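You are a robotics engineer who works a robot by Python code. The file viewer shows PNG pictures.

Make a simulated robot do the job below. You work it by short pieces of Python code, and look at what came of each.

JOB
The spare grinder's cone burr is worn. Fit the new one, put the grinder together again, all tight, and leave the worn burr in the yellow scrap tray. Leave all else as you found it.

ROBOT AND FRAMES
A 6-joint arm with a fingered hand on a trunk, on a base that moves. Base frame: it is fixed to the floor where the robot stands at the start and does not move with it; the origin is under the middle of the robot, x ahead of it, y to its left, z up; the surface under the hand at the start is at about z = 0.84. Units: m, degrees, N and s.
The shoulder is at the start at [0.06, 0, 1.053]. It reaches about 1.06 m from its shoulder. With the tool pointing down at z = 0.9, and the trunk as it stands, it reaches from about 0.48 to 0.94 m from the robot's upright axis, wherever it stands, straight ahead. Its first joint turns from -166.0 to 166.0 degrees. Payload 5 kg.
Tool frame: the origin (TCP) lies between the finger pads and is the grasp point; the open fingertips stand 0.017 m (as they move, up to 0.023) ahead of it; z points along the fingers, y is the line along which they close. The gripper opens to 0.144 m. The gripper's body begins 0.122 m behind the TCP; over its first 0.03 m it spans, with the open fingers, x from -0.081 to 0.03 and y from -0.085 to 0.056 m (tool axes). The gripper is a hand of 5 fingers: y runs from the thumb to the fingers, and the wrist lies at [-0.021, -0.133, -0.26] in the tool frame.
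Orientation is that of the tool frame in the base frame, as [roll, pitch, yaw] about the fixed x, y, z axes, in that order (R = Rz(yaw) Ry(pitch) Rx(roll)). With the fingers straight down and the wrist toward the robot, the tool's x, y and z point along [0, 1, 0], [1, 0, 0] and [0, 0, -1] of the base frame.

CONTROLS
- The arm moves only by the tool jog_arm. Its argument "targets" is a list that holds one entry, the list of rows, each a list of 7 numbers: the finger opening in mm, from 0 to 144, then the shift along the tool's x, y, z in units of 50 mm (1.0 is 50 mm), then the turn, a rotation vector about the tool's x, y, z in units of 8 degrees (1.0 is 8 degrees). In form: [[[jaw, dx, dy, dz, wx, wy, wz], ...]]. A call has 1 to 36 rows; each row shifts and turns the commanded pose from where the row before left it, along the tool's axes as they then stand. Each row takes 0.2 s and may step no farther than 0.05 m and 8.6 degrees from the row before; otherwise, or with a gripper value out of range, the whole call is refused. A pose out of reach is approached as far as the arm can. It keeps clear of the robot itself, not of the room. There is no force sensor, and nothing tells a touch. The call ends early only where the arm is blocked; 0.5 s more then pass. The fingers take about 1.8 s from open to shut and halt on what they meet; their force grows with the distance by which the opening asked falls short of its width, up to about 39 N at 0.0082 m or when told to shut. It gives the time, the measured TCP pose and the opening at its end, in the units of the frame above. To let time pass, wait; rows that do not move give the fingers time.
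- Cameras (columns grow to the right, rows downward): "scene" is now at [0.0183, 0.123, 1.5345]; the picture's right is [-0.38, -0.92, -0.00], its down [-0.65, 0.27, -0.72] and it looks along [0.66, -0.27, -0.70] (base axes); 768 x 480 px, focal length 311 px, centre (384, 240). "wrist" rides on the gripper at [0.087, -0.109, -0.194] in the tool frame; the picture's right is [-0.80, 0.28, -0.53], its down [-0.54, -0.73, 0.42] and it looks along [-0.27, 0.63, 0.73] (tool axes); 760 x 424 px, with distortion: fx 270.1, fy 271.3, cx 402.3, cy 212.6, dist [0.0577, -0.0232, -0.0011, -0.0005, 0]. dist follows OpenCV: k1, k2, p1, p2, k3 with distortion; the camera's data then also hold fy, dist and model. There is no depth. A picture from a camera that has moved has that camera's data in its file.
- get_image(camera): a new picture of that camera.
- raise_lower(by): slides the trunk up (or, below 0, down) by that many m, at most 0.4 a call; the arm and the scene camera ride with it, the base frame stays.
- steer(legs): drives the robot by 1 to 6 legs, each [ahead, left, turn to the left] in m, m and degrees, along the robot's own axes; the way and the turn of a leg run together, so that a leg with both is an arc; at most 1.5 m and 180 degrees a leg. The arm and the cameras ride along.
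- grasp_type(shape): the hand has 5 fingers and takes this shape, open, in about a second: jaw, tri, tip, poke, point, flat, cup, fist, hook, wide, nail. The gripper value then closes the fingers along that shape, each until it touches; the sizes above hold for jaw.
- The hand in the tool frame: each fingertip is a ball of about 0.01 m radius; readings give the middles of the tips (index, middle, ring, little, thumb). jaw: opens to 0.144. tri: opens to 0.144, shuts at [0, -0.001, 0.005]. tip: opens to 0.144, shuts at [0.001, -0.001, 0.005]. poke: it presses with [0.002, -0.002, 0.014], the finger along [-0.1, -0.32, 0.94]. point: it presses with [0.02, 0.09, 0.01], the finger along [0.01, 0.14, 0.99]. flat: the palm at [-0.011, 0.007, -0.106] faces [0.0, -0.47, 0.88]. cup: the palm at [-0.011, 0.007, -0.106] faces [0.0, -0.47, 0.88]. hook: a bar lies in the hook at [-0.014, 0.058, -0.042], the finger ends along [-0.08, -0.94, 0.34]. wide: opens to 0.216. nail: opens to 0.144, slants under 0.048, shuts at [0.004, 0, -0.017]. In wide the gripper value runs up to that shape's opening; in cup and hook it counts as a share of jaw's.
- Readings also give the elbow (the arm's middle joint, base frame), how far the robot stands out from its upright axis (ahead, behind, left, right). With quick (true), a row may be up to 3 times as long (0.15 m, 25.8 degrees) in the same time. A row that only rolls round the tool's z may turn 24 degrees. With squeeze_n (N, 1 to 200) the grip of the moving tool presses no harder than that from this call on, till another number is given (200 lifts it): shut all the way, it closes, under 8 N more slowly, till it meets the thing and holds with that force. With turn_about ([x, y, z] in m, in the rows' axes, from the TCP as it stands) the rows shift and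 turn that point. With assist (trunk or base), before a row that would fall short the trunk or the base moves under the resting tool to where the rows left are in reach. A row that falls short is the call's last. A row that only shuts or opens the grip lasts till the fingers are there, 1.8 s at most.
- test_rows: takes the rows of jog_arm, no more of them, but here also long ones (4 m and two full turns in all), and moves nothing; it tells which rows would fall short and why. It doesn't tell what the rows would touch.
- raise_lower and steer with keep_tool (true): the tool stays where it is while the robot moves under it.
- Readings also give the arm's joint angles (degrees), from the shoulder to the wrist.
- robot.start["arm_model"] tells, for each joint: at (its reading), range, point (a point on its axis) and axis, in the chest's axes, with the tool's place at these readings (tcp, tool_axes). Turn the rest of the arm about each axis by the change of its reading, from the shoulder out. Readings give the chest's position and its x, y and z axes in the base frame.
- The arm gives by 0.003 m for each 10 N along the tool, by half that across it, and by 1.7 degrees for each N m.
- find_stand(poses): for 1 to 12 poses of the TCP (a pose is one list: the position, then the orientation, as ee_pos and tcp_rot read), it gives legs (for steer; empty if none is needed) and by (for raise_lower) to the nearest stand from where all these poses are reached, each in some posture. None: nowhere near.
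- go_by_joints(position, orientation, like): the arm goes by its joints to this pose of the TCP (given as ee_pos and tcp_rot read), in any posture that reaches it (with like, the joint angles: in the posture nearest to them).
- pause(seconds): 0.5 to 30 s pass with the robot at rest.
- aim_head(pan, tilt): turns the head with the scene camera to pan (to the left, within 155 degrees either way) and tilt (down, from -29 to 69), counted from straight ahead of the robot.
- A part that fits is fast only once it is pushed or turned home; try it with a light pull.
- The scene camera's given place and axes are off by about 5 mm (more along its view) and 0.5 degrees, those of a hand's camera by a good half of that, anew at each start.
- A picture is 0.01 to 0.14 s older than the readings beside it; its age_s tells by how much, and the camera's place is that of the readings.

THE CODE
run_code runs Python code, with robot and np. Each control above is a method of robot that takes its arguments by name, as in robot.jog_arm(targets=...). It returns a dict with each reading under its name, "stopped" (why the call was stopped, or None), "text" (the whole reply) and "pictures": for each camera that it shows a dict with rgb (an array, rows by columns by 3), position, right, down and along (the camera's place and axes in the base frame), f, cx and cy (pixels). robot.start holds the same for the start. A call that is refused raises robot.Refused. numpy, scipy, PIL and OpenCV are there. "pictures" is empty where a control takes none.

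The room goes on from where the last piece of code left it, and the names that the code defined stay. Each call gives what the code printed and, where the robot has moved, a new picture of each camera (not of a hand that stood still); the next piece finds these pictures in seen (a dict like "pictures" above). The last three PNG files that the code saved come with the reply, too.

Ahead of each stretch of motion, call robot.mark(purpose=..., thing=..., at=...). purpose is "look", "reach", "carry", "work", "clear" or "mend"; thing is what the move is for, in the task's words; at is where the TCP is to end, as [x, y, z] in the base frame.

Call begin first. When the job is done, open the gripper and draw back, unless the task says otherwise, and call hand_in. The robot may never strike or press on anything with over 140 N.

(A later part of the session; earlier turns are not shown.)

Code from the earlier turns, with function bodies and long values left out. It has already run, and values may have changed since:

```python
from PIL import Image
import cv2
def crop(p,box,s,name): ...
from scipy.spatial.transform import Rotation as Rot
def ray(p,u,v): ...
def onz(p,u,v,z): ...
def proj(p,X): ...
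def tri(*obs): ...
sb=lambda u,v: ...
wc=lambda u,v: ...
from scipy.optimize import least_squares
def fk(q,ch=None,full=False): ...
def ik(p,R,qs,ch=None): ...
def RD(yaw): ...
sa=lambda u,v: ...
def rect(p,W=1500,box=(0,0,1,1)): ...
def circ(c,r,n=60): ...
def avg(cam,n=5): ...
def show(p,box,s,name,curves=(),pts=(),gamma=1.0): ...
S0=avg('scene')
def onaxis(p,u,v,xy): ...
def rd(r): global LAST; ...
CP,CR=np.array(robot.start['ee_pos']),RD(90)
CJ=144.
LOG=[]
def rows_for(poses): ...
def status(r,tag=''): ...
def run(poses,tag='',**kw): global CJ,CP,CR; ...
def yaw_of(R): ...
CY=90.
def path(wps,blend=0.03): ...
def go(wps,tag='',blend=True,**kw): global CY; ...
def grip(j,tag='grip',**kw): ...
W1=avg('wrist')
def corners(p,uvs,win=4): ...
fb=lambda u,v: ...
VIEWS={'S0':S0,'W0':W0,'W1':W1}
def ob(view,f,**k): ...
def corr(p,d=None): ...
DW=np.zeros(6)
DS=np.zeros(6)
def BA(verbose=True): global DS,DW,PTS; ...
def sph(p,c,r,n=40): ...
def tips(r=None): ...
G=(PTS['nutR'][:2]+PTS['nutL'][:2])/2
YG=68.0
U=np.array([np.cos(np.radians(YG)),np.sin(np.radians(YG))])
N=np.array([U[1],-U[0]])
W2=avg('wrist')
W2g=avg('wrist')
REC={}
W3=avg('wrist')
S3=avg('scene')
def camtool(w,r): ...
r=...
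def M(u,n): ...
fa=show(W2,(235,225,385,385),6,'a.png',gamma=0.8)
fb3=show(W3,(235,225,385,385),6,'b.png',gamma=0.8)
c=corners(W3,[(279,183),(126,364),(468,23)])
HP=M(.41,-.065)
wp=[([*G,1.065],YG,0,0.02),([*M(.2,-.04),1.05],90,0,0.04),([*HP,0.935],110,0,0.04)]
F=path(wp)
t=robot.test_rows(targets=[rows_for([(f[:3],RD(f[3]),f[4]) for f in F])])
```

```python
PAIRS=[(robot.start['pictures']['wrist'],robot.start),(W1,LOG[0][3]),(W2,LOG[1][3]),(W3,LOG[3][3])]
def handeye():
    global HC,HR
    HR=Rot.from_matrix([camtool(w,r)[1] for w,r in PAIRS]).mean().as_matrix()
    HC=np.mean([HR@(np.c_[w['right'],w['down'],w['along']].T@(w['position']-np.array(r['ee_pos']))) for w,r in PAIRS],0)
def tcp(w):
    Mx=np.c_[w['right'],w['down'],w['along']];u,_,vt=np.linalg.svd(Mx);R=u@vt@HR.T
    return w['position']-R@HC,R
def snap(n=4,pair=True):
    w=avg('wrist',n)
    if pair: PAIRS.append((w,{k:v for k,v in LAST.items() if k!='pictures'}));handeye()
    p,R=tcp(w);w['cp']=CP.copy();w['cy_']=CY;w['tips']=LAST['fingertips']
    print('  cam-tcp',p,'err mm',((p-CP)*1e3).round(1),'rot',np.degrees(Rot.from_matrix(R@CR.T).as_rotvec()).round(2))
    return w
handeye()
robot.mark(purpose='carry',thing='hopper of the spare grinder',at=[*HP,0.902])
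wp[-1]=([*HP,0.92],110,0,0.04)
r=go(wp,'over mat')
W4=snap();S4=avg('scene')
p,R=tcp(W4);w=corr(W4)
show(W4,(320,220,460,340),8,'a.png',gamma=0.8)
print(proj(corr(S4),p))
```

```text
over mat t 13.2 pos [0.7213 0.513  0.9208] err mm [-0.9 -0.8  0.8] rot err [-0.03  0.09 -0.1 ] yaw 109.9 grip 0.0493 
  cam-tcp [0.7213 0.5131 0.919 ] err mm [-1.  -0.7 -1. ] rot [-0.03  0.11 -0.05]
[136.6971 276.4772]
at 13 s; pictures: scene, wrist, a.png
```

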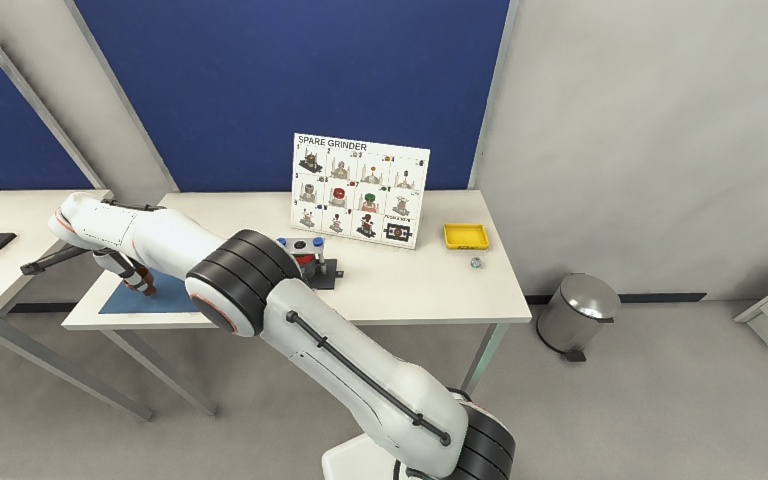

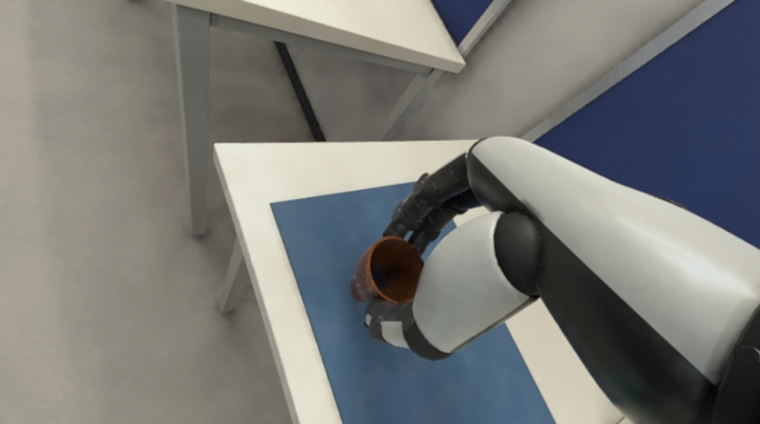

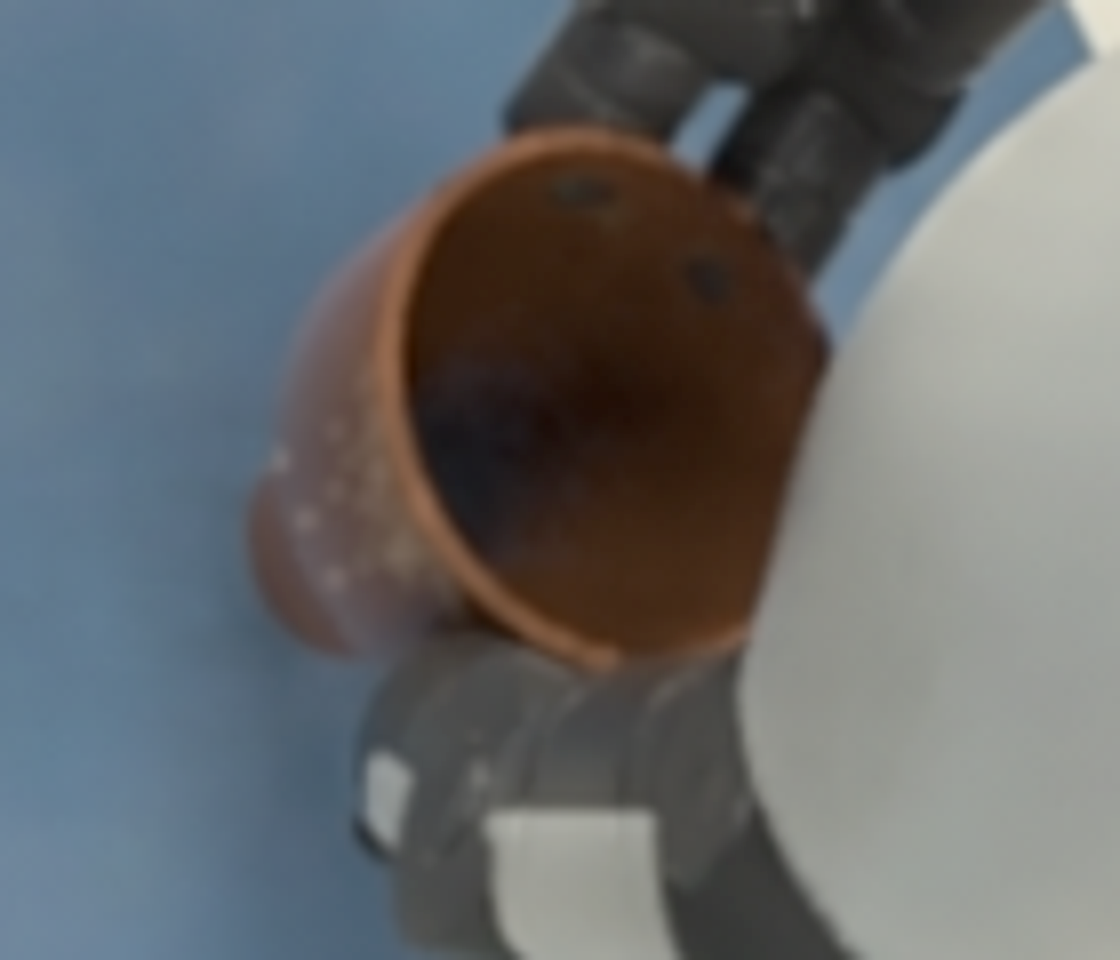

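```python
def fitc(obs,x0,free):
    """obs: [(view,[uv..])]; x0=[x,y,z,r]; horizontal circle"""
    x0=np.array(x0,float)
    def f(v):
        x=x0.copy();x[free]=v;o=[]
        for w,uvs in obs:
            for uv in uvs: o.append((np.linalg.norm(onz(w,*uv,x[2])[:2]-x[:2])-x[3])*1e3)
        return o
    r=least_squares(f,x0[free],x_scale=1e-3);x=x0.copy();x[free]=r.x
    return x,np.round(r.fun,2)
f4=show(W4,(320,220,460,340),8,'a.png')
w=corr(W4);p,R=tcp(W4)
rim=[f4(*a) for a in [(580,127),(500,143),(430,195),(385,290),(376,380),(392,490),(450,590),(530,650),(600,672),(750,205)]]
x,e=fitc([(w,rim)],[*p[:2],p[2]+.005,.0283],[0,1,2]);print(x,e,R.T@(x[:3]-p))
nk=[f4(*a) for a in [(254,490),(246,530),(255,580),(285,628),(330,657)]]
for rr in (.0125,.0135,.0145):
    x2,e=fitc([(w,nk)],[*x[:2],p[2]-.06,rr],[2]);print(x2,e,x2[2]-p[2])
x2,e=fitc([(w,nk)],[*x[:2],p[2]-.06,rr],[2,3]);print(x2,e,x2[2]-p[2])
VIEWS['W4']=W4
c=corners(W4,[(271,203),(215,144)]);ob('W4',None,matFL=c[0],tabFL=c[1])
c=corners(S0,[(97,313),(62,324)],3);print(c);ob('S0',None,matFL=c[0],tabFL=c[1])
print(tri((w,*corners(W4,[(271,203)])[0]),(corr(S0),*c[0])))
ws=corr(S4)
show(ws,(110,250,180,310),14,'b.png',[circ(x2[:3],x2[3])],gamma=0.7)
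```

```text
[0.7166 0.5159 0.9304 0.0283] [ 0.09 -0.05 -0.08 -0.39 -0.33  0.55  0.68 -0.01 -0.67  0.14] [ 0.0042 -0.0034 -0.0113]
[0.7166 0.5159 0.8619 0.0125] [ 0.24 -0.19 -0.47 -0.01  1.05] -0.05718022504427378
[0.7166 0.5159 0.8644 0.0135] [-0.07 -0.16 -0.26  0.06  0.68] -0.054614948784393214
[0.7166 0.5159 0.8669 0.0145] [-0.32 -0.12 -0.06  0.14  0.39] -0.0520891366324725
[0.7166 0.5159 0.8676 0.0148] [-0.37 -0.1  -0.01  0.16  0.32] -0.05144995778208894
[[ 97.33   313.5738]
 [ 60.1178 324.9571]]
(array([0.7146, 0.6414, 0.8372]), [0.0008, 0.0008])
at 13 s; pictures: a.png, b.png
```

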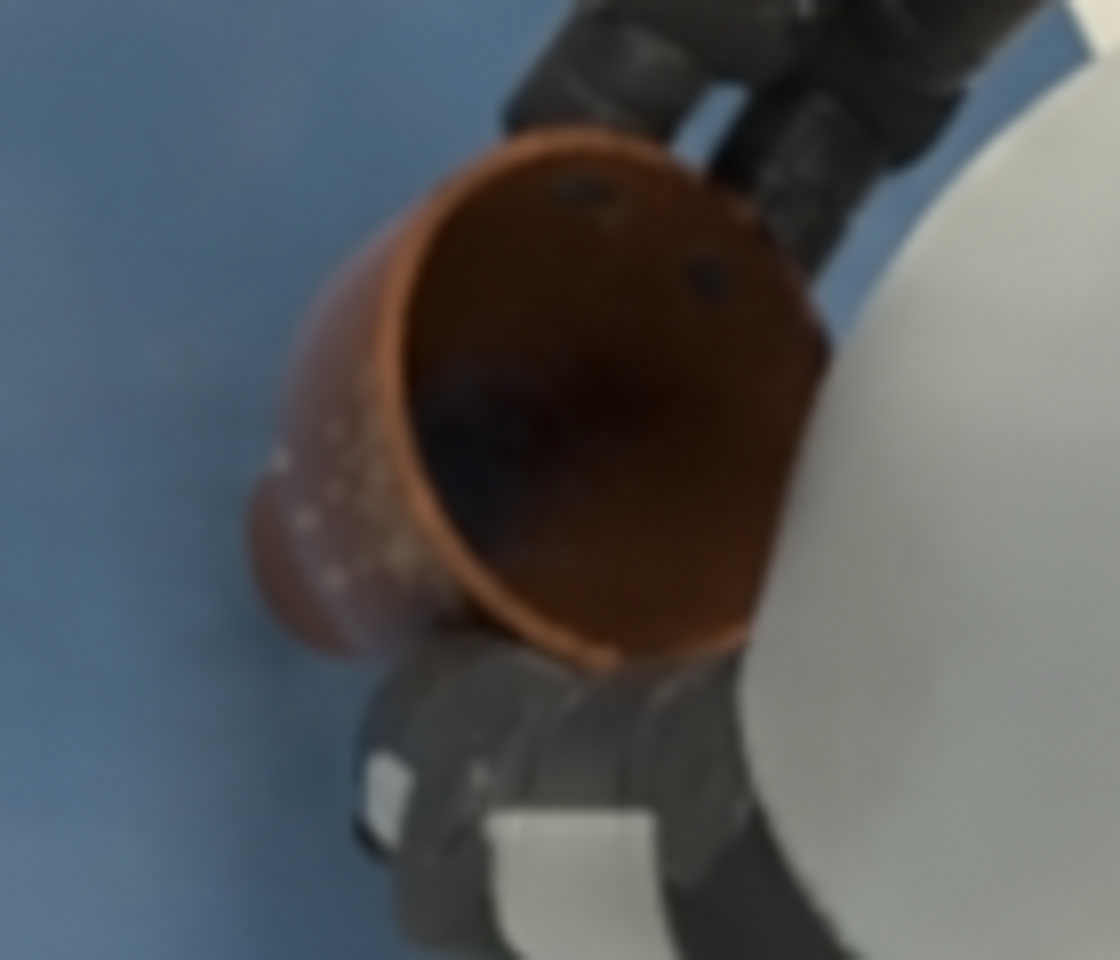

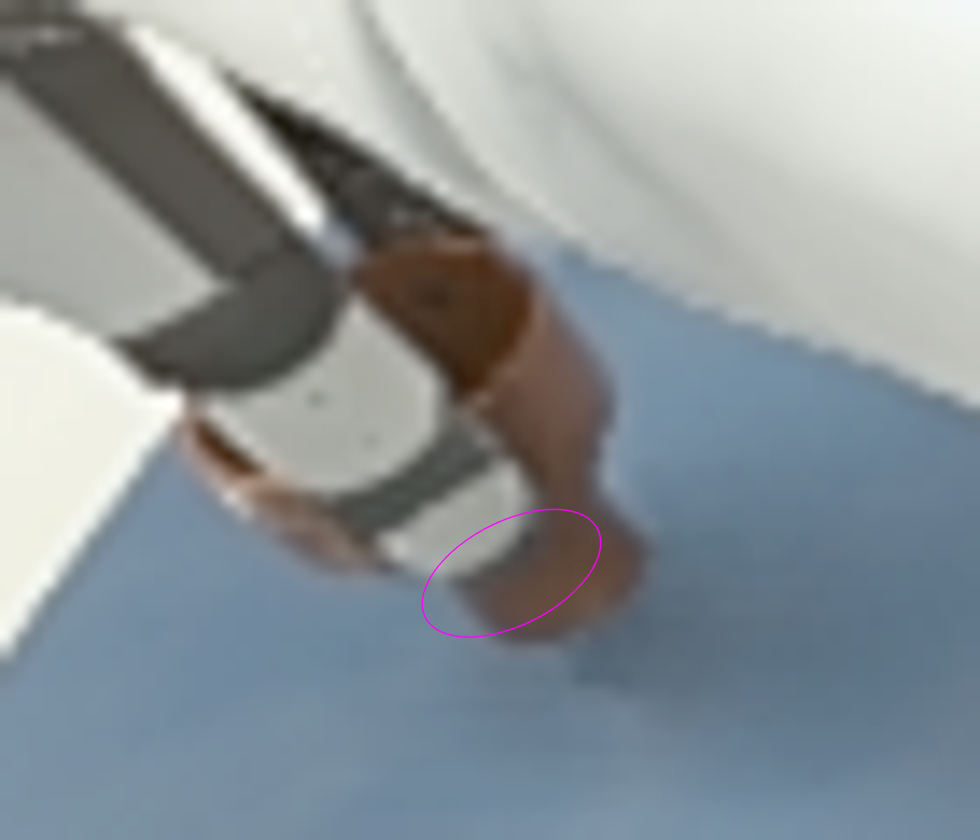

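```python
BA(False);print(DW*1e3,DS*1e3,PTS['matFL'],PTS['matFR'],PTS['matBR'])
w=corr(W4);ws=corr(S4);g=show(ws,(110,250,180,310),14,'b.png')
nks=[g(*a) for a in [(648,550),(632,597),(585,630),(535,644),(490,632)]]
x2,e=fitc([(w,nk),(ws,nks)],[*p[:2],p[2]-.06,.0135],[0,1,2,3]);print(x2,e,R.T@(x2[:3]-p))
x2,e=fitc([(w,nk),(ws,nks)],[*p[:2],p[2]-.06,.0135],[0,1,2]);print(x2,e,R.T@(x2[:3]-p))
x,e=fitc([(w,rim)],[*p[:2],p[2]+.005,.0283],[2,3]);print(x,e,R.T@(x[:3]-p))
```

```text
[2.1193 1.7042 1.7562 0.6309 0.0889 1.2117] [-2.1441 -0.5939 -4.5706 -1.6976  3.5313  3.336 ] [0.7143 0.6415 0.8357] [0.5715 0.2882 0.8382] [0.8038 0.1959 0.8385]
[0.7211 0.5129 0.8545 0.0141] [ 0.26  0.06 -0.23 -0.14  0.3  -0.24  0.25 -0.06 -0.16 -0.05] [-0.0001 -0.      0.0645]
[0.7207 0.513  0.8541 0.0135] [ 0.59  0.2  -0.22 -0.13  0.48  0.44  0.27 -0.29 -0.29  0.33] [ 0.0001 -0.0005  0.0649]
[0.7213 0.5131 0.9231 0.0296] [ 0.2   0.13  0.13 -0.22 -0.21  0.6   0.61 -0.22 -1.   -0.01] [ 0.    -0.    -0.004]
at 13 s; pictures: b.png
```

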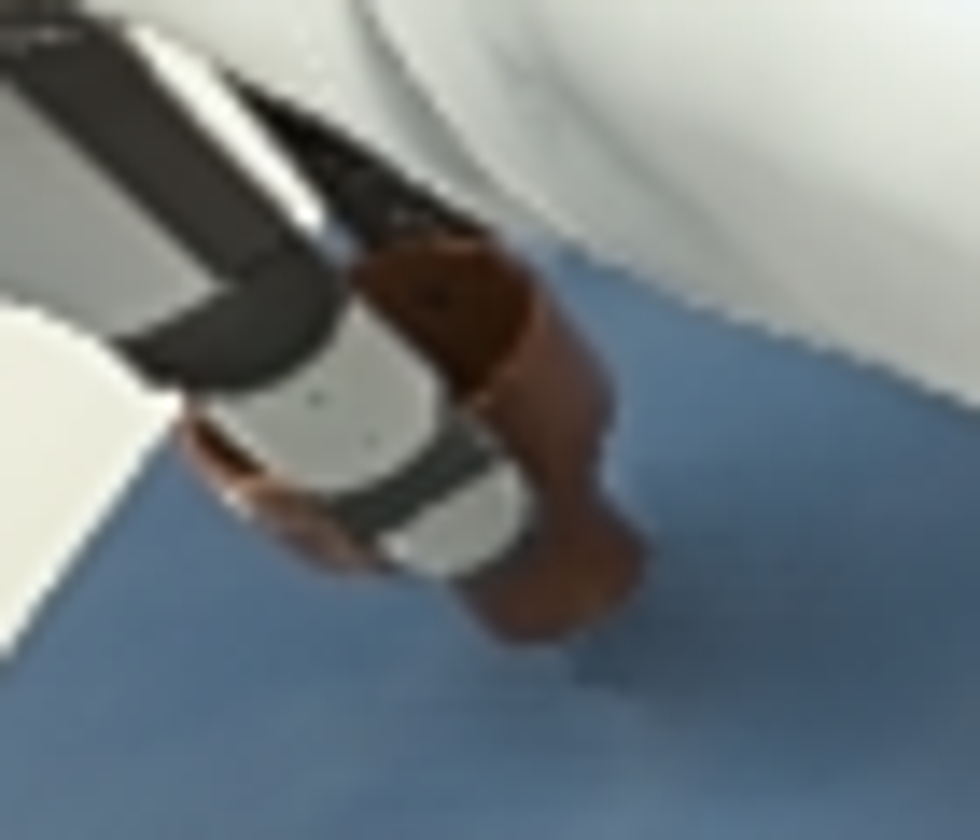

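```python
r=go([([*HP,0.9025],110,0,0.006)],'down',blend=False)
W5=snap()
show(W5,(320,220,460,340),8,'a.png',gamma=0.8)
def shift(a,b,box):
    x0,y0,x1,y1=box
    A=cv2.cvtColor(a['rgb'],cv2.COLOR_RGB2GRAY).astype(np.float32)[y0:y1,x0:x1];B=cv2.cvtColor(b['rgb'],cv2.COLOR_RGB2GRAY).astype(np.float32)[y0:y1,x0:x1]
    Wp=np.eye(2,3,dtype=np.float32)
    try: cc,Wp=cv2.findTransformECC(A,B,Wp,cv2.MOTION_TRANSLATION,(3,100,1e-6),None,1)
    except Exception as e: return None
    return Wp[:,2].round(2),round(cc,3)
print(shift(W4,W5,(365,240,400,300)))
S5=avg('scene');show(S5,(110,250,180,310),14,'b.png',gamma=.7);
```

```text
down t 14.3 pos [0.7239 0.5121 0.9051] err mm [ 1.7 -1.7  2.6] rot err [ 0.09  0.03 -0.1 ] yaw 109.9 grip 0.0493 
  cam-tcp [0.7223 0.5133 0.9035] err mm [ 0.1 -0.4  1. ] rot [ 0.07  0.11 -0.1 ]
(array([0.23, 0.15], dtype=float32), 0.992)
at 14 s; pictures: scene, wrist, a.png, b.png
```

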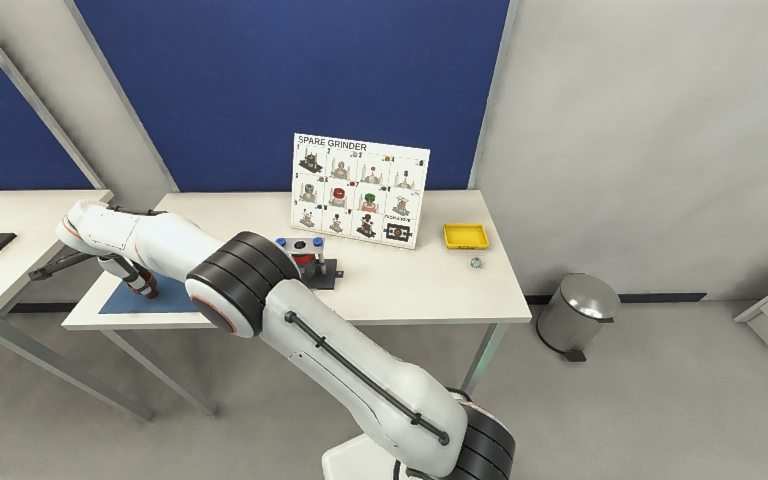

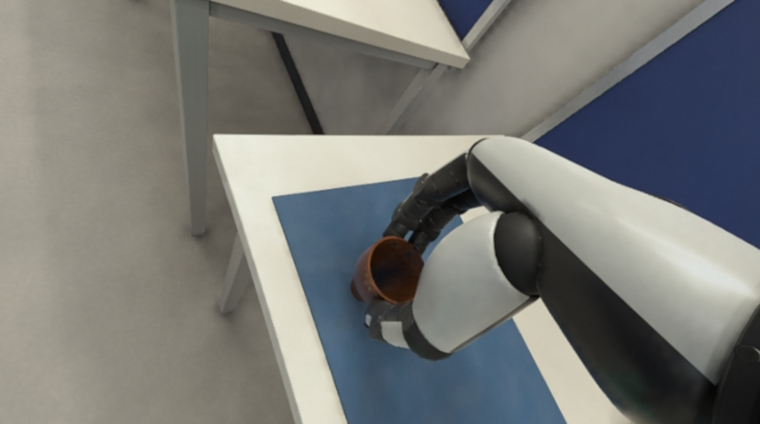

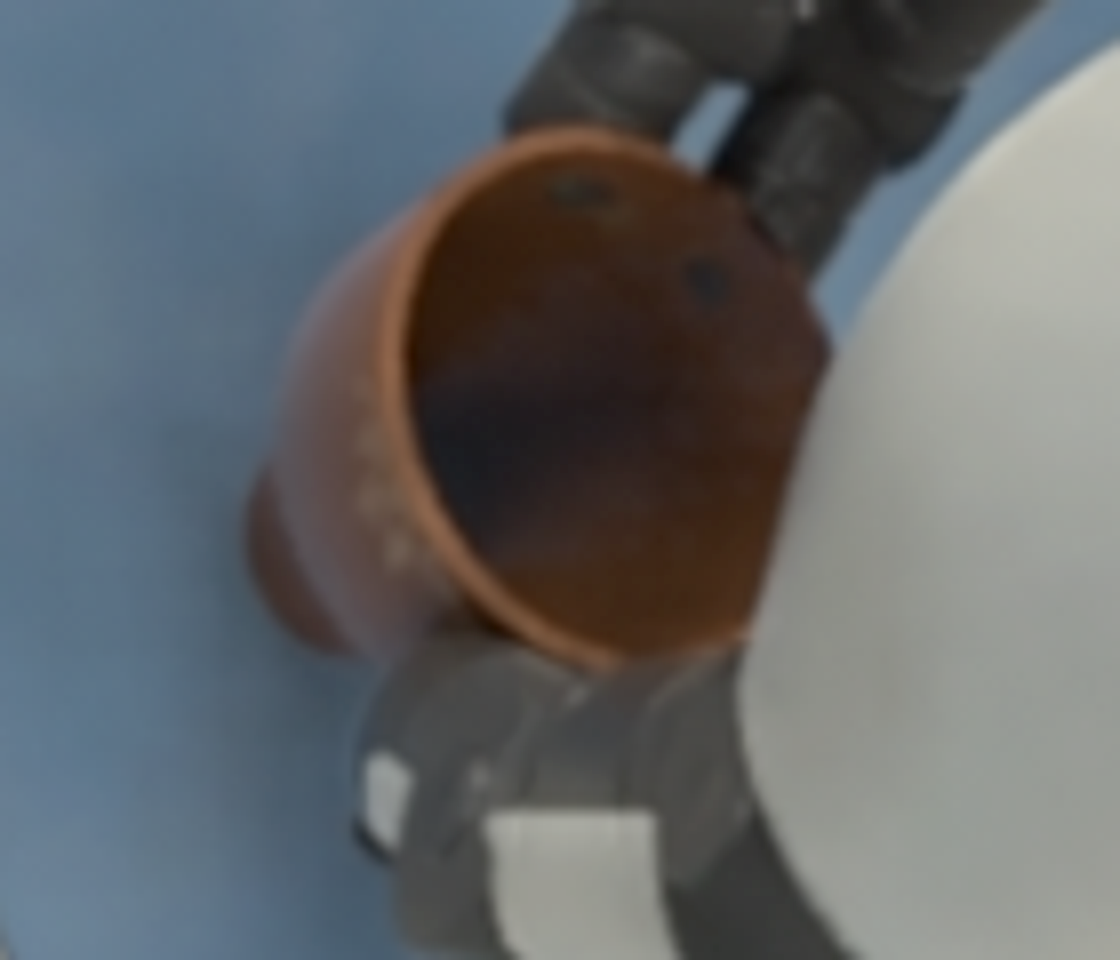

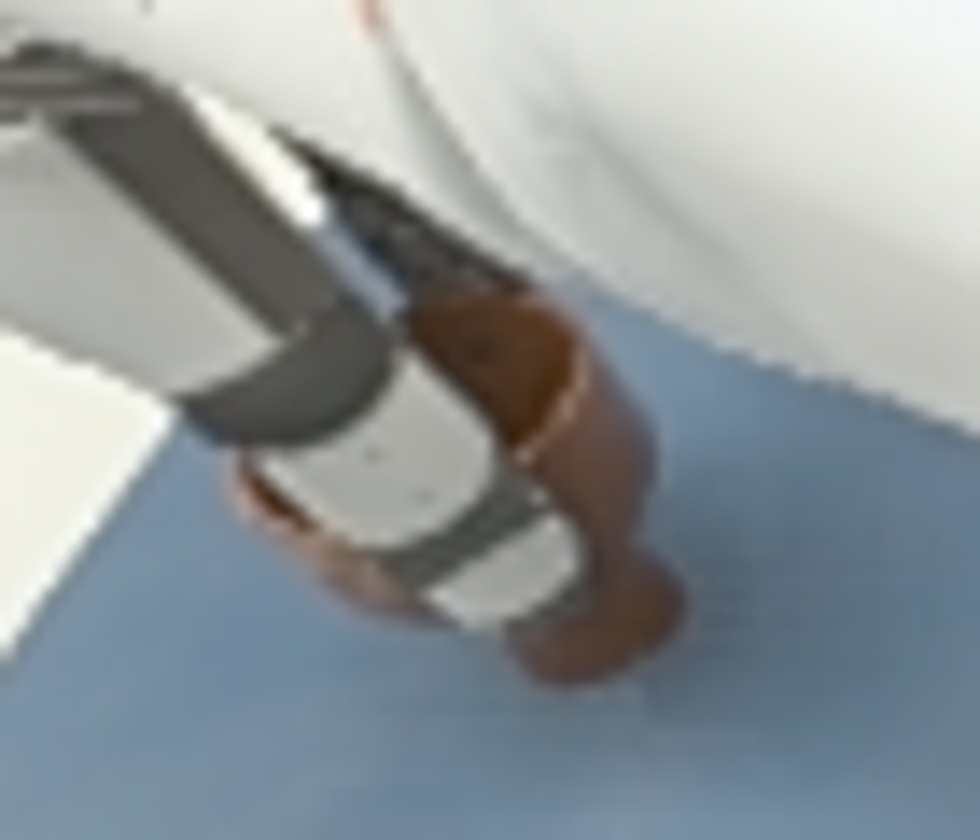

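```python
REC['hopper'].update(place=CP.copy(),pyaw=110,Wplace=W5)
robot.mark(purpose='clear',thing='hopper of the spare grinder',at=[*HP,0.96])
grip(72,'open')
W6=snap();REC['hopper']['Wrel']=W6
print(shift(W5,W6,(365,245,395,290)))
show(W6,(320,220,460,340),8,'a.png',gamma=0.8)
NL=PTS['nutL'].copy();NR=PTS['nutR'].copy()
wp=[([*HP,0.96],108,72,0.025),([*M(.2,-.03),1.02],45,55,0.04),([*NL[:2],1.005],-40,46,0.04)]
F=path(wp);print(len(F));t=robot.test_rows(targets=[rows_for([(f[:3],RD(f[3]),f[4]) for f in F])]);print(t['text'])
for P_ in (NL,NR):
    q=np.array(LAST['joint angles'])
    for y in (90,60,30,0,-40,0,60,90,120,160,200):
        q,e=ik(np.r_[P_[:2],.978],RD(y),q)
        if y in(-40,200):print(y,q.round(0),round(e,3))
```

```text
open t 16.0 pos [0.7233 0.5141 0.9016] err mm [ 1.1  0.3 -0.9] rot err [-0.03  0.09 -0.1 ] yaw 109.9 grip 0.0717 
  cam-tcp [0.7218 0.5139 0.9026] err mm [-0.5  0.1  0.1] rot [ 0.01  0.12 -0.03]
(array([ 0.9 , -0.09], dtype=float32), 0.996)
22
every row is in reach
fingertips at the last pose, as now bent (base frame): [[0.628, 0.109, 1.0], [0.609, 0.125, 1.0], [0.626, 0.183, 1.086], [0.615, 0.194, 1.095], [0.678, 0.189, 1.002]]
-40 [-22.  51.   0.  46. -86. 157.  81.] 0.0
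200 [  -3.   38.    0.   67.    1.  106. -146.] 0.0
-40 [-16.  37.   0.  69. -69. 133.  97.] 0.0
200 [   5.   32.    0.   77.   -2.  108. -155.] 0.0
at 16 s; pictures: scene, wrist, a.png
```

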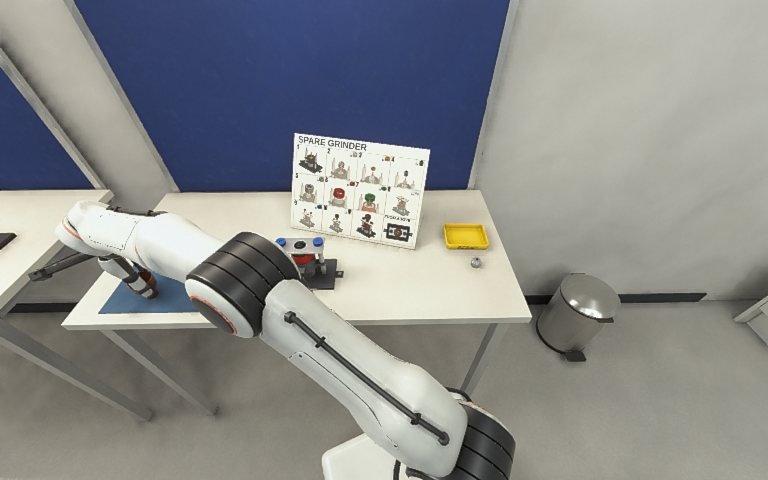

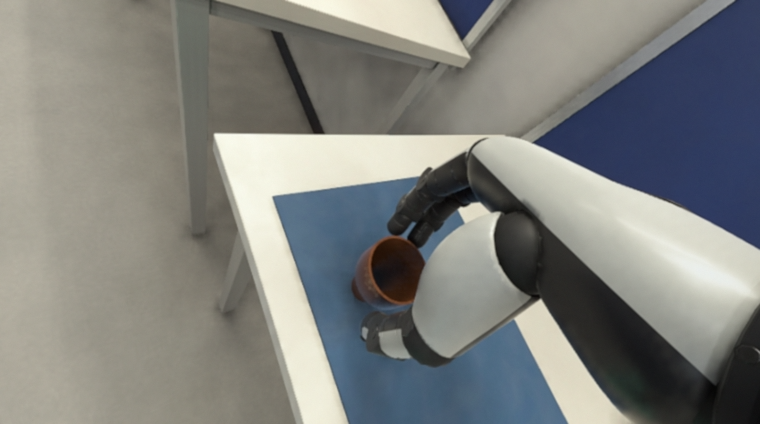

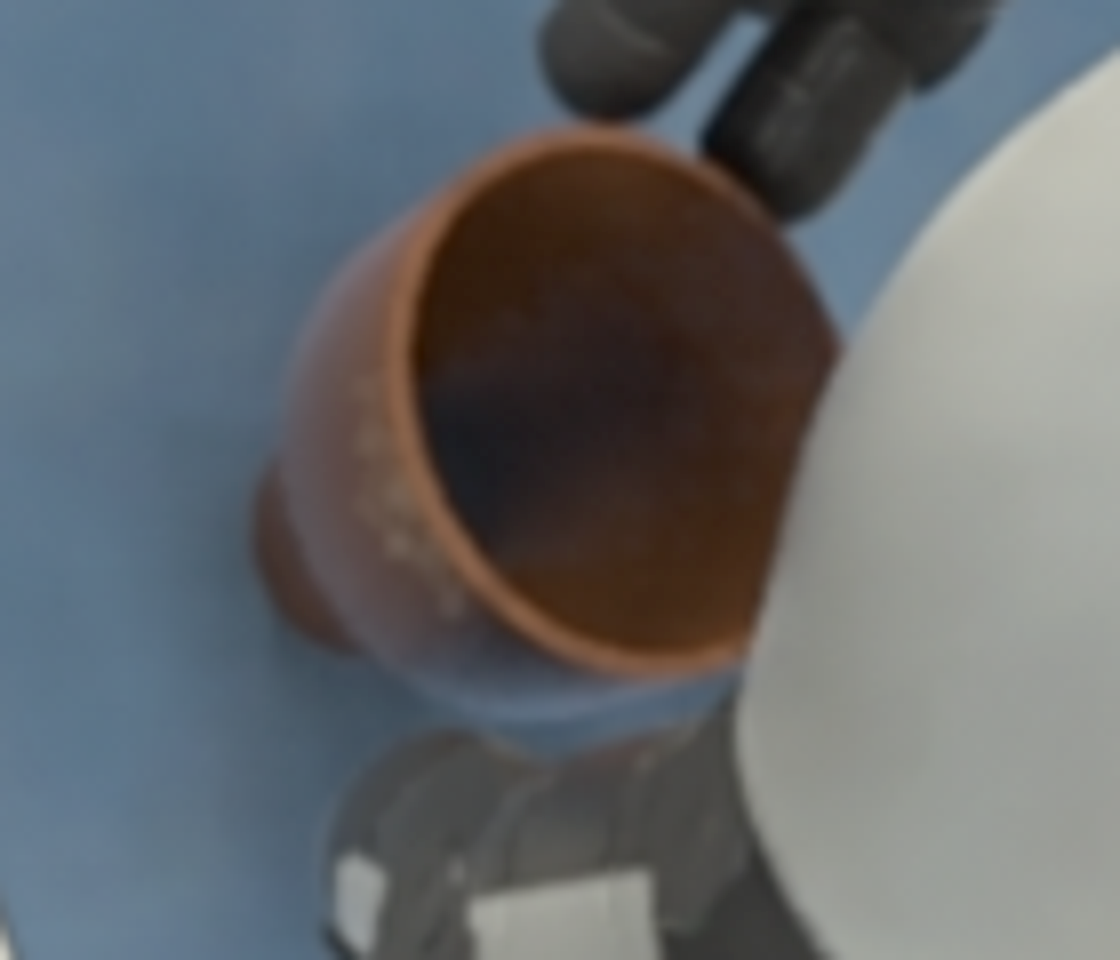

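```python
robot.mark(purpose='reach',thing='left blue thumb nut',at=[*NL[:2],0.978])
wp[-1]=([*NL[:2],1.005],-20,46,0.04)
r=go(wp,'over nutL');print(r['joint angles'],r['chest position'])
W7=snap();S7=avg('scene')
w=corr(W7)
print(proj(w,np.array([PTS[k] for k in('nutL','nutR','screwL','screwR','bFL','bBR','matBR','matFR')])))
f7=show(W7,(280,200,470,400),6,'a.png',pts=[PTS[k] for k in('nutL','nutR','screwL','screwR','pFL','pBL','pBR','pFR','bFL','bBR')],gamma=0.8)
```

```text
over nutL t 20.5 pos [0.6478 0.1534 1.0061] err mm [ 0.4 -0.1  1.1] rot err [-0.19  0.07 -0.  ] yaw -20.0 grip 0.0445 
[-24.9, 41.5, 0.0, 57.5, -78.1, 136.7, 81.3] [0.0018, 0.001, 1.053]
  cam-tcp [0.6484 0.1544 1.0055] err mm [1.1 0.8 0.5] rot [-0.19  0.11 -0.03]
[[380.981  277.6446]
 [410.5744 206.5111]
 [313.9939 339.2122]
 [373.003  224.1333]
 [357.2142 348.0881]
 [342.0484 209.6006]
 [160.137  336.2387]
 [377.702  433.1683]]
at 20 s; pictures: scene, wrist, a.png
```

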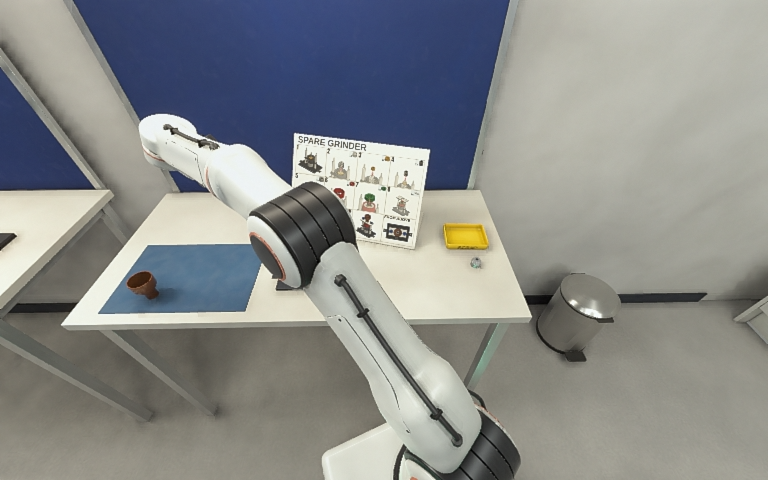

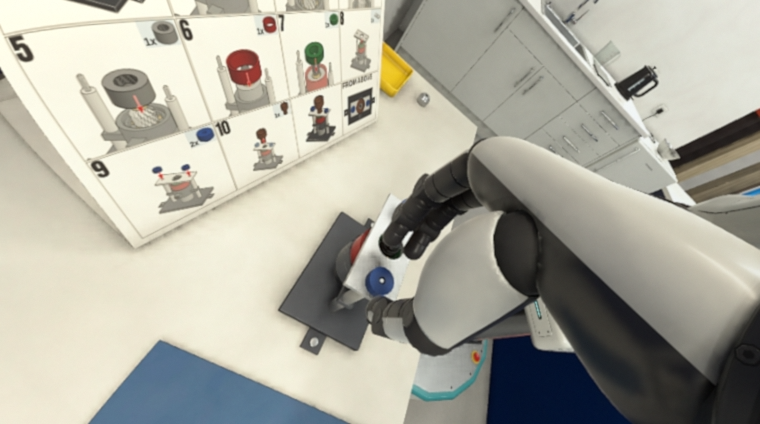

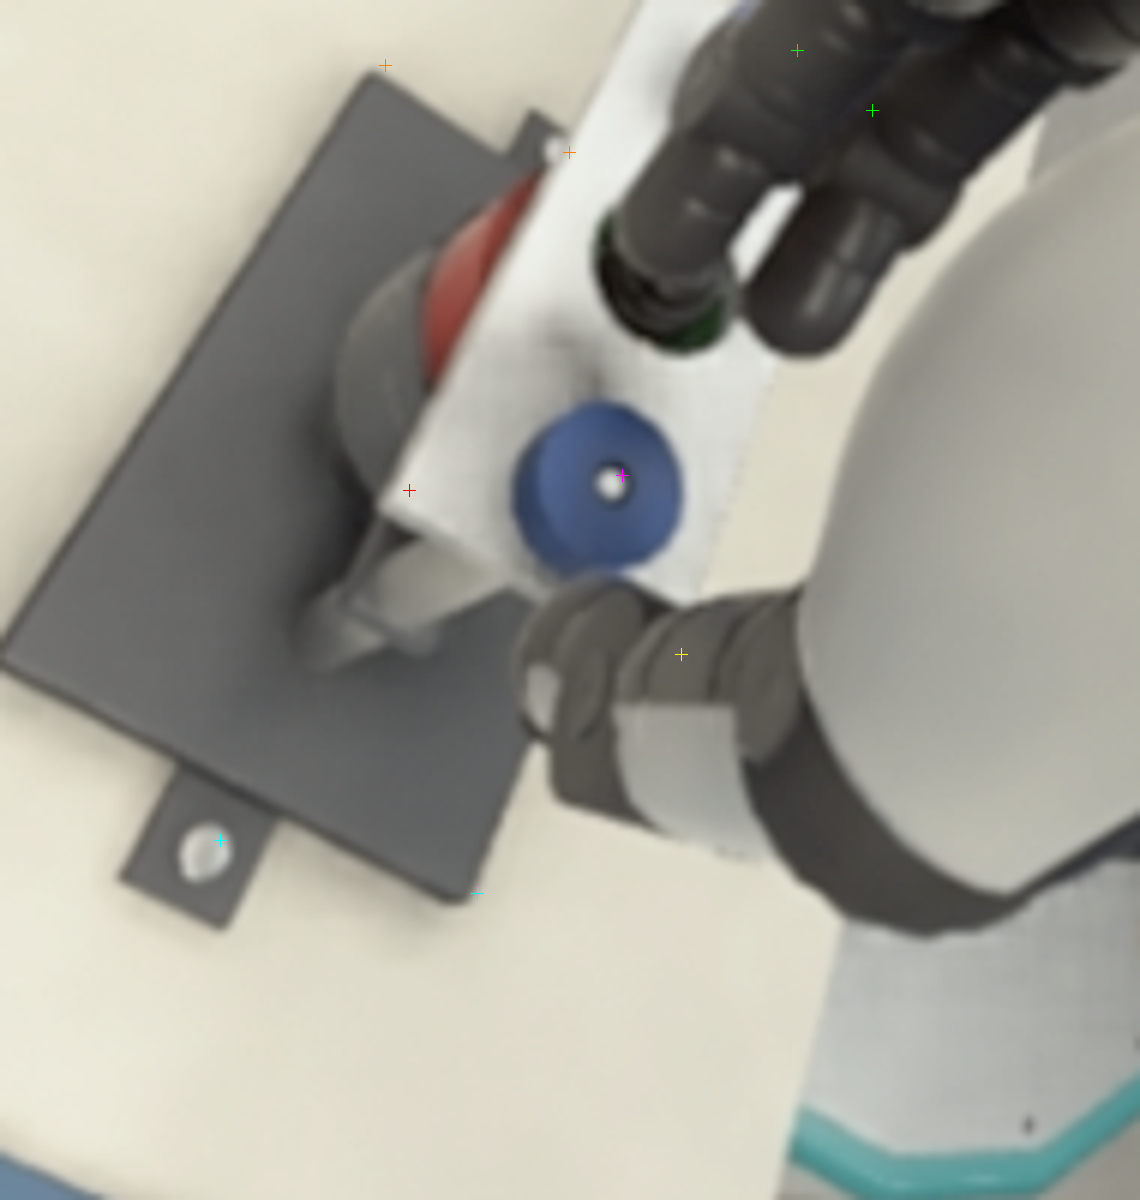

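```python
VIEWS['W7']=W7
ob('W7',f7,nutL=(611,483),screwL=(205,851),tabLb=(117,879),tabLf=(225,932),bFL=(463,903),bBR=(373,68),tabRb=(532,107),pBL=(385,498),bBL=(-3,655))
c=corners(W7,[(160,340)]);ob('W7',None,matBR=c[0])
BA()
TL,TR=PTS['bdTL'],PTS['bdTR'];BR=np.array([0.5995,-0.2165,0.842])
Image.fromarray(rect(corr(W7),1500,(0,0.3,1,1))).save('a.png')
w=corr(W7)
top=[f7(*a) for a in [(605,401),(650,420),(680,470),(679,520),(650,558),(540,470),(560,420),(550,530)]]
print(fitc([(w,top)],[*PTS['nutL'],.0135],[0,1,3]))
```

```text
S0 rms px 0.25 []
W0 rms px 0.11 []
W1 rms px 0.25 []
W2 rms px 0.17 []
W3 rms px 0.14 []
W4 rms px 0.06 []
W7 rms px 0.15 []
DW [1.0936 0.4683 1.9435] [0.0207 0.0144 0.112 ] sd [1.6965 1.4002 2.2943]
DS [-2.8224 -1.2219 -4.4882] [-0.1244  0.1604  0.2068]
nutR [0.6128 0.0658 0.9758] [0.7 0.6 3.1]
screwR [0.5961 0.0251 0.8428] [0.8 0.7 3.3]
tabRf [0.5822 0.0201 0.8389] [0.7 0.6 3.2]
tabRb [0.6033 0.0111 0.8391] [0.7 0.6 3.2]
tabLf [0.6571 0.2089 0.8402] [0.6 0.7 3.2]
bFL [0.6095 0.2039 0.8446] [0.6 0.7 3.2]
bFR [0.551  0.0566 0.8441] [0.7 0.6 3.1]
bBR [0.6511 0.0164 0.8459] [0.7 0.6 3.2]
pFR [0.5826 0.063  0.9598] [0.7 0.6 3.1]
pBR [0.6322 0.0429 0.9607] [0.8 0.6 3.1]
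matBR [0.8049 0.197  0.8384] [0.8 0.6 3.4]
burr [ 0.4755 -0.3581  0.8625] [1.3 1.2 3.4]
bdTR [ 0.7203 -0.3079  1.1006] [4.7 1.6 4. ]
nutL [0.6483 0.1548 0.976 ] [0.5 0.5 3. ]
screwL [0.6642 0.1957 0.8429] [0.6 0.6 3.3]
pFL [0.6284 0.177  0.9599] [0.7 0.6 3.1]
pBL [0.6785 0.1576 0.9605] [0.5 0.5 3. ]
matFR [0.5728 0.2895 0.8377] [0.7 0.9 3.4]
bdTL [0.9723 0.0278 1.1015] [2.5 1.2 3.3]
tabLb [0.679 0.2   0.839] [0.6 0.7 3.4]
bBL [0.7099 0.1639 0.8469] [0.6 0.6 3.4]
matFL [0.7141 0.6426 0.8368] [2.  1.5 4.6]
tabFL [0.7137 0.7229 0.8353] [2.4 2.9 5.4]
(array([0.648 , 0.1548, 0.976 , 0.0128]), array([ 0.14,  0.09,  0.01, -0.03, -0.19, -0.38, -0.11,  0.48]))
at 20 s; pictures: a.png
```

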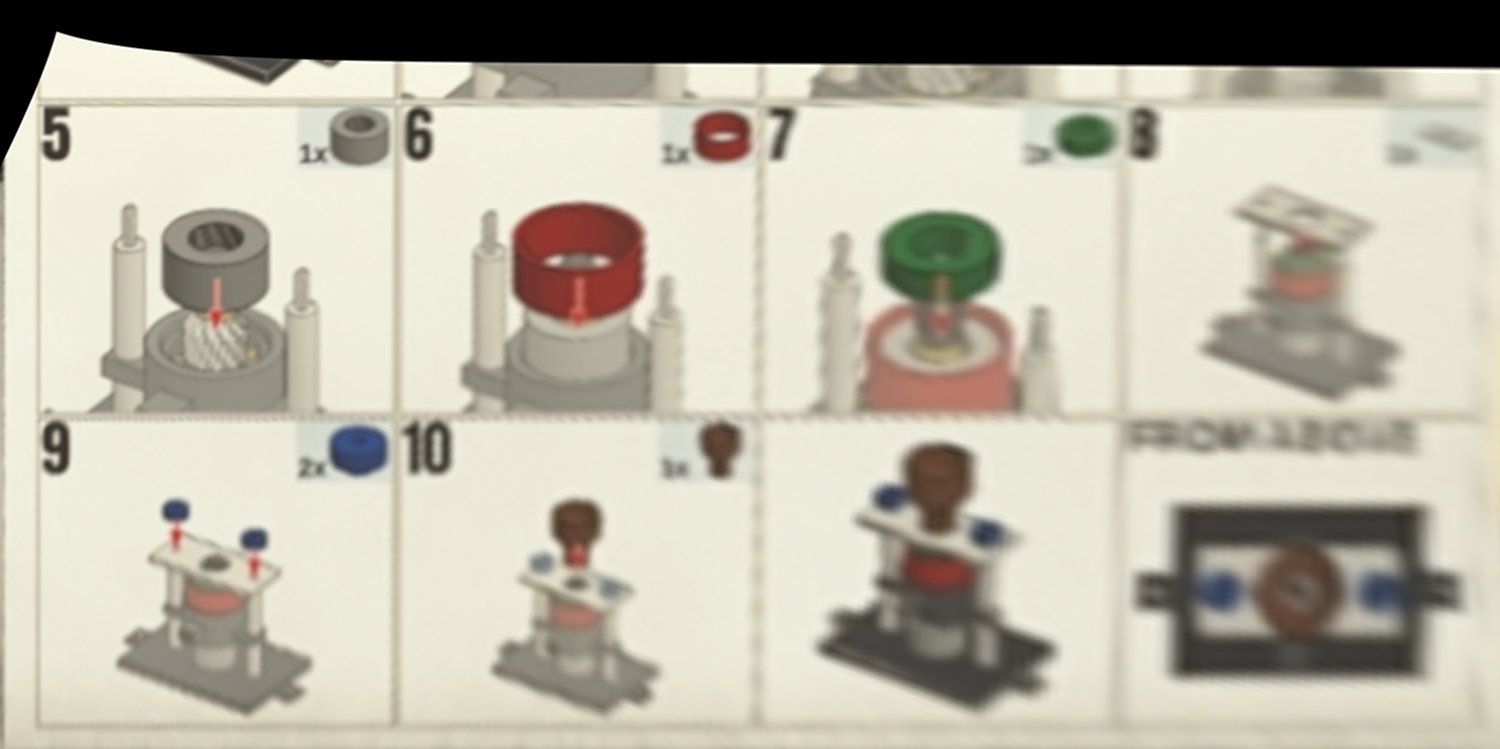

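```python
mk=lambda x0,y0,s:(lambda u,v:(x0+(u+.5)/s-.5,y0+(v+.5)/s-.5))
g6=mk(320,220,8);g2=mk(290,200,6);g1=mk(335,170,5)
sil=[(W7,W7['tips'][1],[f7(*a) for a in [(745,290),(755,325),(780,350),(810,356),(840,345)]]),
(W6,W6['tips'][0],[g6(*a) for a in [(540,45),(550,85),(580,112),(620,118),(660,105)]]),
(W2,LOG[1][3]['fingertips'][0],[g2(*a) for a in [(595,130),(605,165),(640,190),(680,182)]]),
(W2,LOG[1][3]['fingertips'][1],[g2(*a) for a in [(715,205),(725,245),(760,267),(800,258)]]),
(W1,LOG[0][3]['fingertips'][0],[g1(*a) for a in [(294,212),(305,243),(335,259),(360,254)]]),
(W1,LOG[0][3]['fingertips'][1],[g1(*a) for a in [(388,275),(400,310),(430,325),(458,317)]])]
def fr(x):
    o=[]
    for w,t,uvs in sil:
        p,R=tcp(w);c=p+R@(np.array(t)+x[:3]);w=corr(w)
        for uv in uvs:
            a,d=ray(w,*uv);o.append((np.linalg.norm(np.cross(c-a,d))-x[3])*1e3)
    return o
r=least_squares(lambda v:fr(np.r_[0,0,v]),[0,.01],x_scale=1e-3);print(r.x,np.round(r.fun,1))
r=least_squares(lambda v:fr(np.r_[0,0,v,.01]),[0],x_scale=1e-3);print(r.x,np.round(r.fun,1))
print([s[1] for s in sil])
```

```text
[0.003  0.0085] [ 0.9 -0.2 -0.3 -0.   0.5 -0.1 -0.3 -0.3 -0.3  0.6  1.4  0.3 -0.5 -0.8
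  0.6 -0.4 -0.8 -0.3  0.5 -0.5 -0.7 -0.4  1.3  0.3 -0.2 -0.3]
[-0.] [ 0.8  0.1 -0.2 -0.8 -1.3 -0.2  0.1 -0.2 -0.8 -1.   1.2  0.6 -0.5 -2.1
  0.5  0.  -0.9 -1.9  0.4 -0.  -0.8 -1.6  1.3  0.8 -0.3 -1.7]
[[-0.0122, 0.0328, 0.0057], [0.0134, 0.046, 0.0064], [0.0117, 0.0501, 0.0058], [-0.0123, 0.0499, 0.0062], [0.0122, 0.0623, 0.0049], [-0.0126, 0.0624, 0.0046]]
at 20 s; pictures: none, as the robot has not moved
```

```python
NL=PTS['nutL'].copy();NR=PTS['nutR'].copy();G=(NL[:2]+NR[:2])/2;print(G,np.linalg.norm(NL-NR),np.degrees(np.arctan2(*(NL-NR)[1::-1])))
r=go([([NL[0]-.0005,NL[1]-.0005,0.9785],-20,40,0.012)],'at nutL')
W8=snap()
r=grip(0,squeeze_n=25);print(r['fingertips'])
W9=snap()
def duo(ws,box,s,name,gamma=0.75,curves=None):
    ims=[]
    for i,w in enumerate(ws):
        show(corr(w),box,s,name,gamma=gamma,curves=curves[i] if curves else ());ims.append(np.array(Image.open(name)))
    Image.fromarray(np.concatenate(ims,1)).save(name)
duo([W8,W9],(355,215,440,325),8,'a.png')
```

```text
[0.6305 0.1103] 0.09582168474673779 68.2504869756954
at nutL t 21.8 pos [0.6493 0.1533 0.9812] err mm [ 1.5 -1.   2.7] rot err [-0.32  0.01 -0.1 ] yaw -20.1 grip 0.0392 
  cam-tcp [0.6497 0.1543 0.9811] err mm [1.9 0.  2.6] rot [-0.28 -0.03 -0.05]
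grip t 23.3 pos [0.6485 0.1517 0.982 ] err mm [ 0.7 -2.6  3.5] rot err [-0.35 -0.09 -0.  ] yaw -20.0 grip 0.0193 
[[0.0129, 0.0121, 0.0063], [-0.012, 0.0175, 0.0047], [-0.0352, -0.01, -0.0779], [-0.0521, -0.011, -0.0881], [0.0003, -0.0263, 0.0043]]
  cam-tcp [0.649  0.1528 0.9816] err mm [ 1.2 -1.5  3.1] rot [-0.49 -0.1  -0.13]
at 23 s; pictures: scene, wrist, a.png
```

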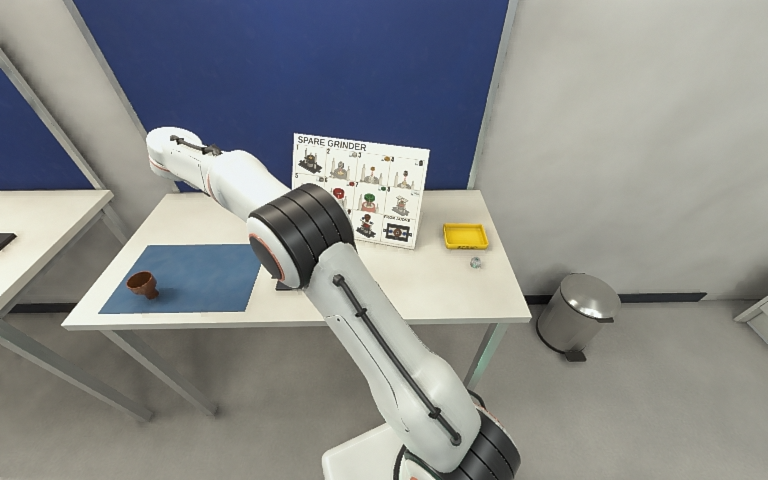

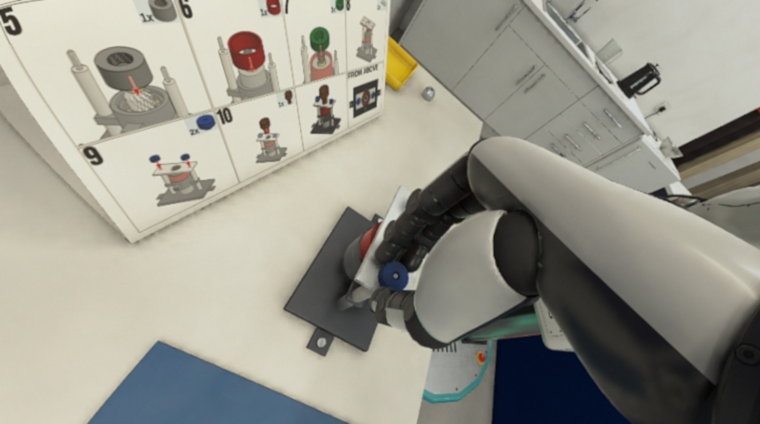

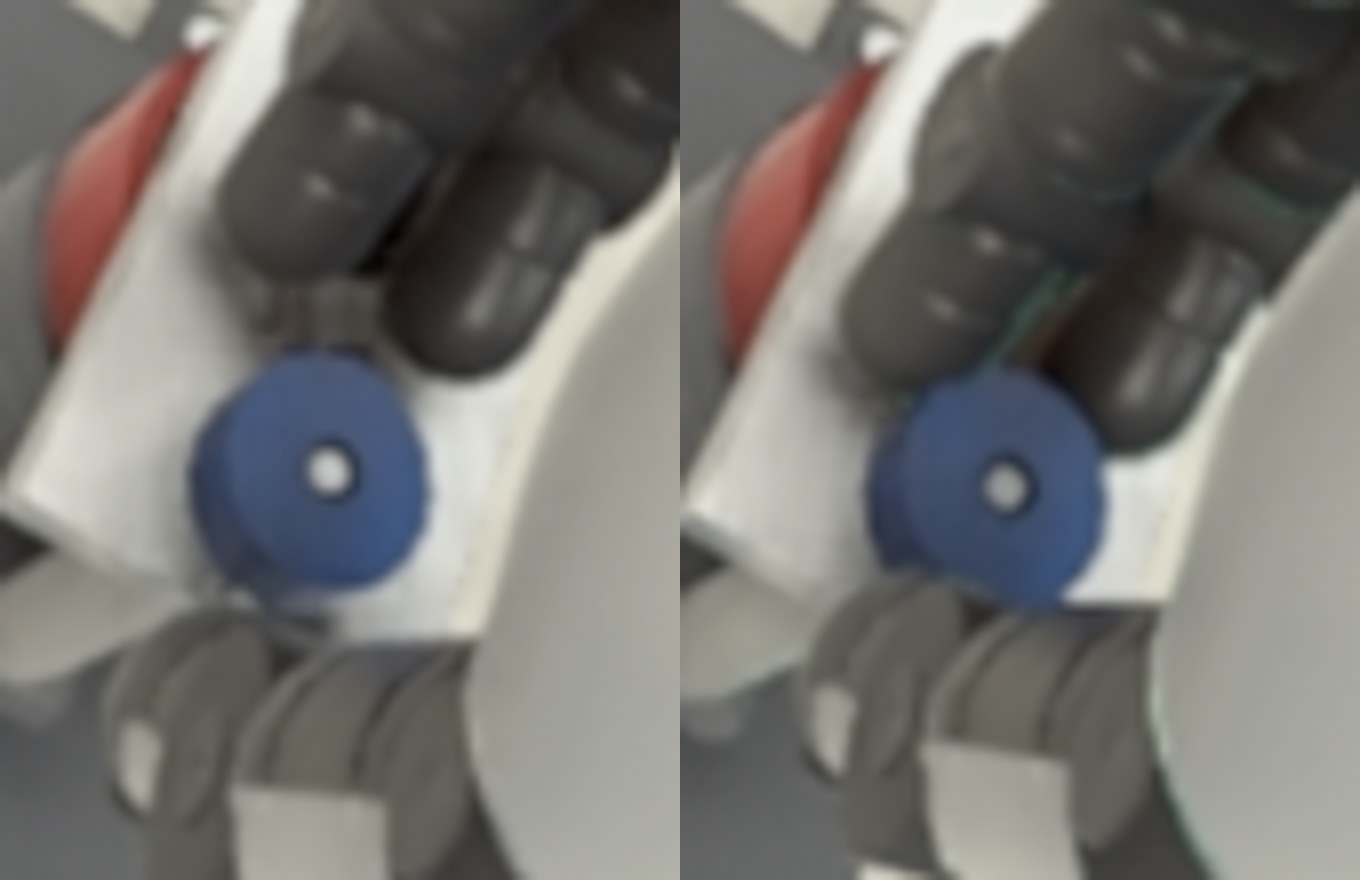

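```python
def turn(y1,step=12,dz=0.0,jaw=None,tag='turn',**kw):
    global CY
    j=CJ if jaw is None else jaw
    if dz: step=min(step,8.4)
    n=int(np.ceil(abs(y1-CY)/step-1e-6));p0=CP.copy()
    r=run([(p0+[0,0,dz*i/n],RD(CY+(y1-CY)*i/n),j) for i in range(1,n+1)],tag,**kw);CY=y1;return r
robot.mark(purpose='work',thing='left blue thumb nut',at=list(CP))
r=turn(76);print(r['fingertips'])
W10=snap()
duo([W9,W10],(355,215,440,325),8,'a.png')
```

```text
turn t 25.3 pos [0.65   0.1574 0.9808] err mm [2.2 3.1 2.3] rot err [-0.34 -0.12 -0.1 ] yaw 75.9 grip 0.0145 
[[0.0134, 0.0106, 0.0055], [-0.013, 0.0162, 0.005], [-0.0356, -0.0058, -0.0929], [-0.0518, -0.0083, -0.0997], [0.0015, -0.022, 0.003]]
  cam-tcp [0.6496 0.1575 0.9806] err mm [1.8 3.2 2.1] rot [-0.31 -0.26 -0.14]
at 25 s; pictures: scene, wrist, a.png
```

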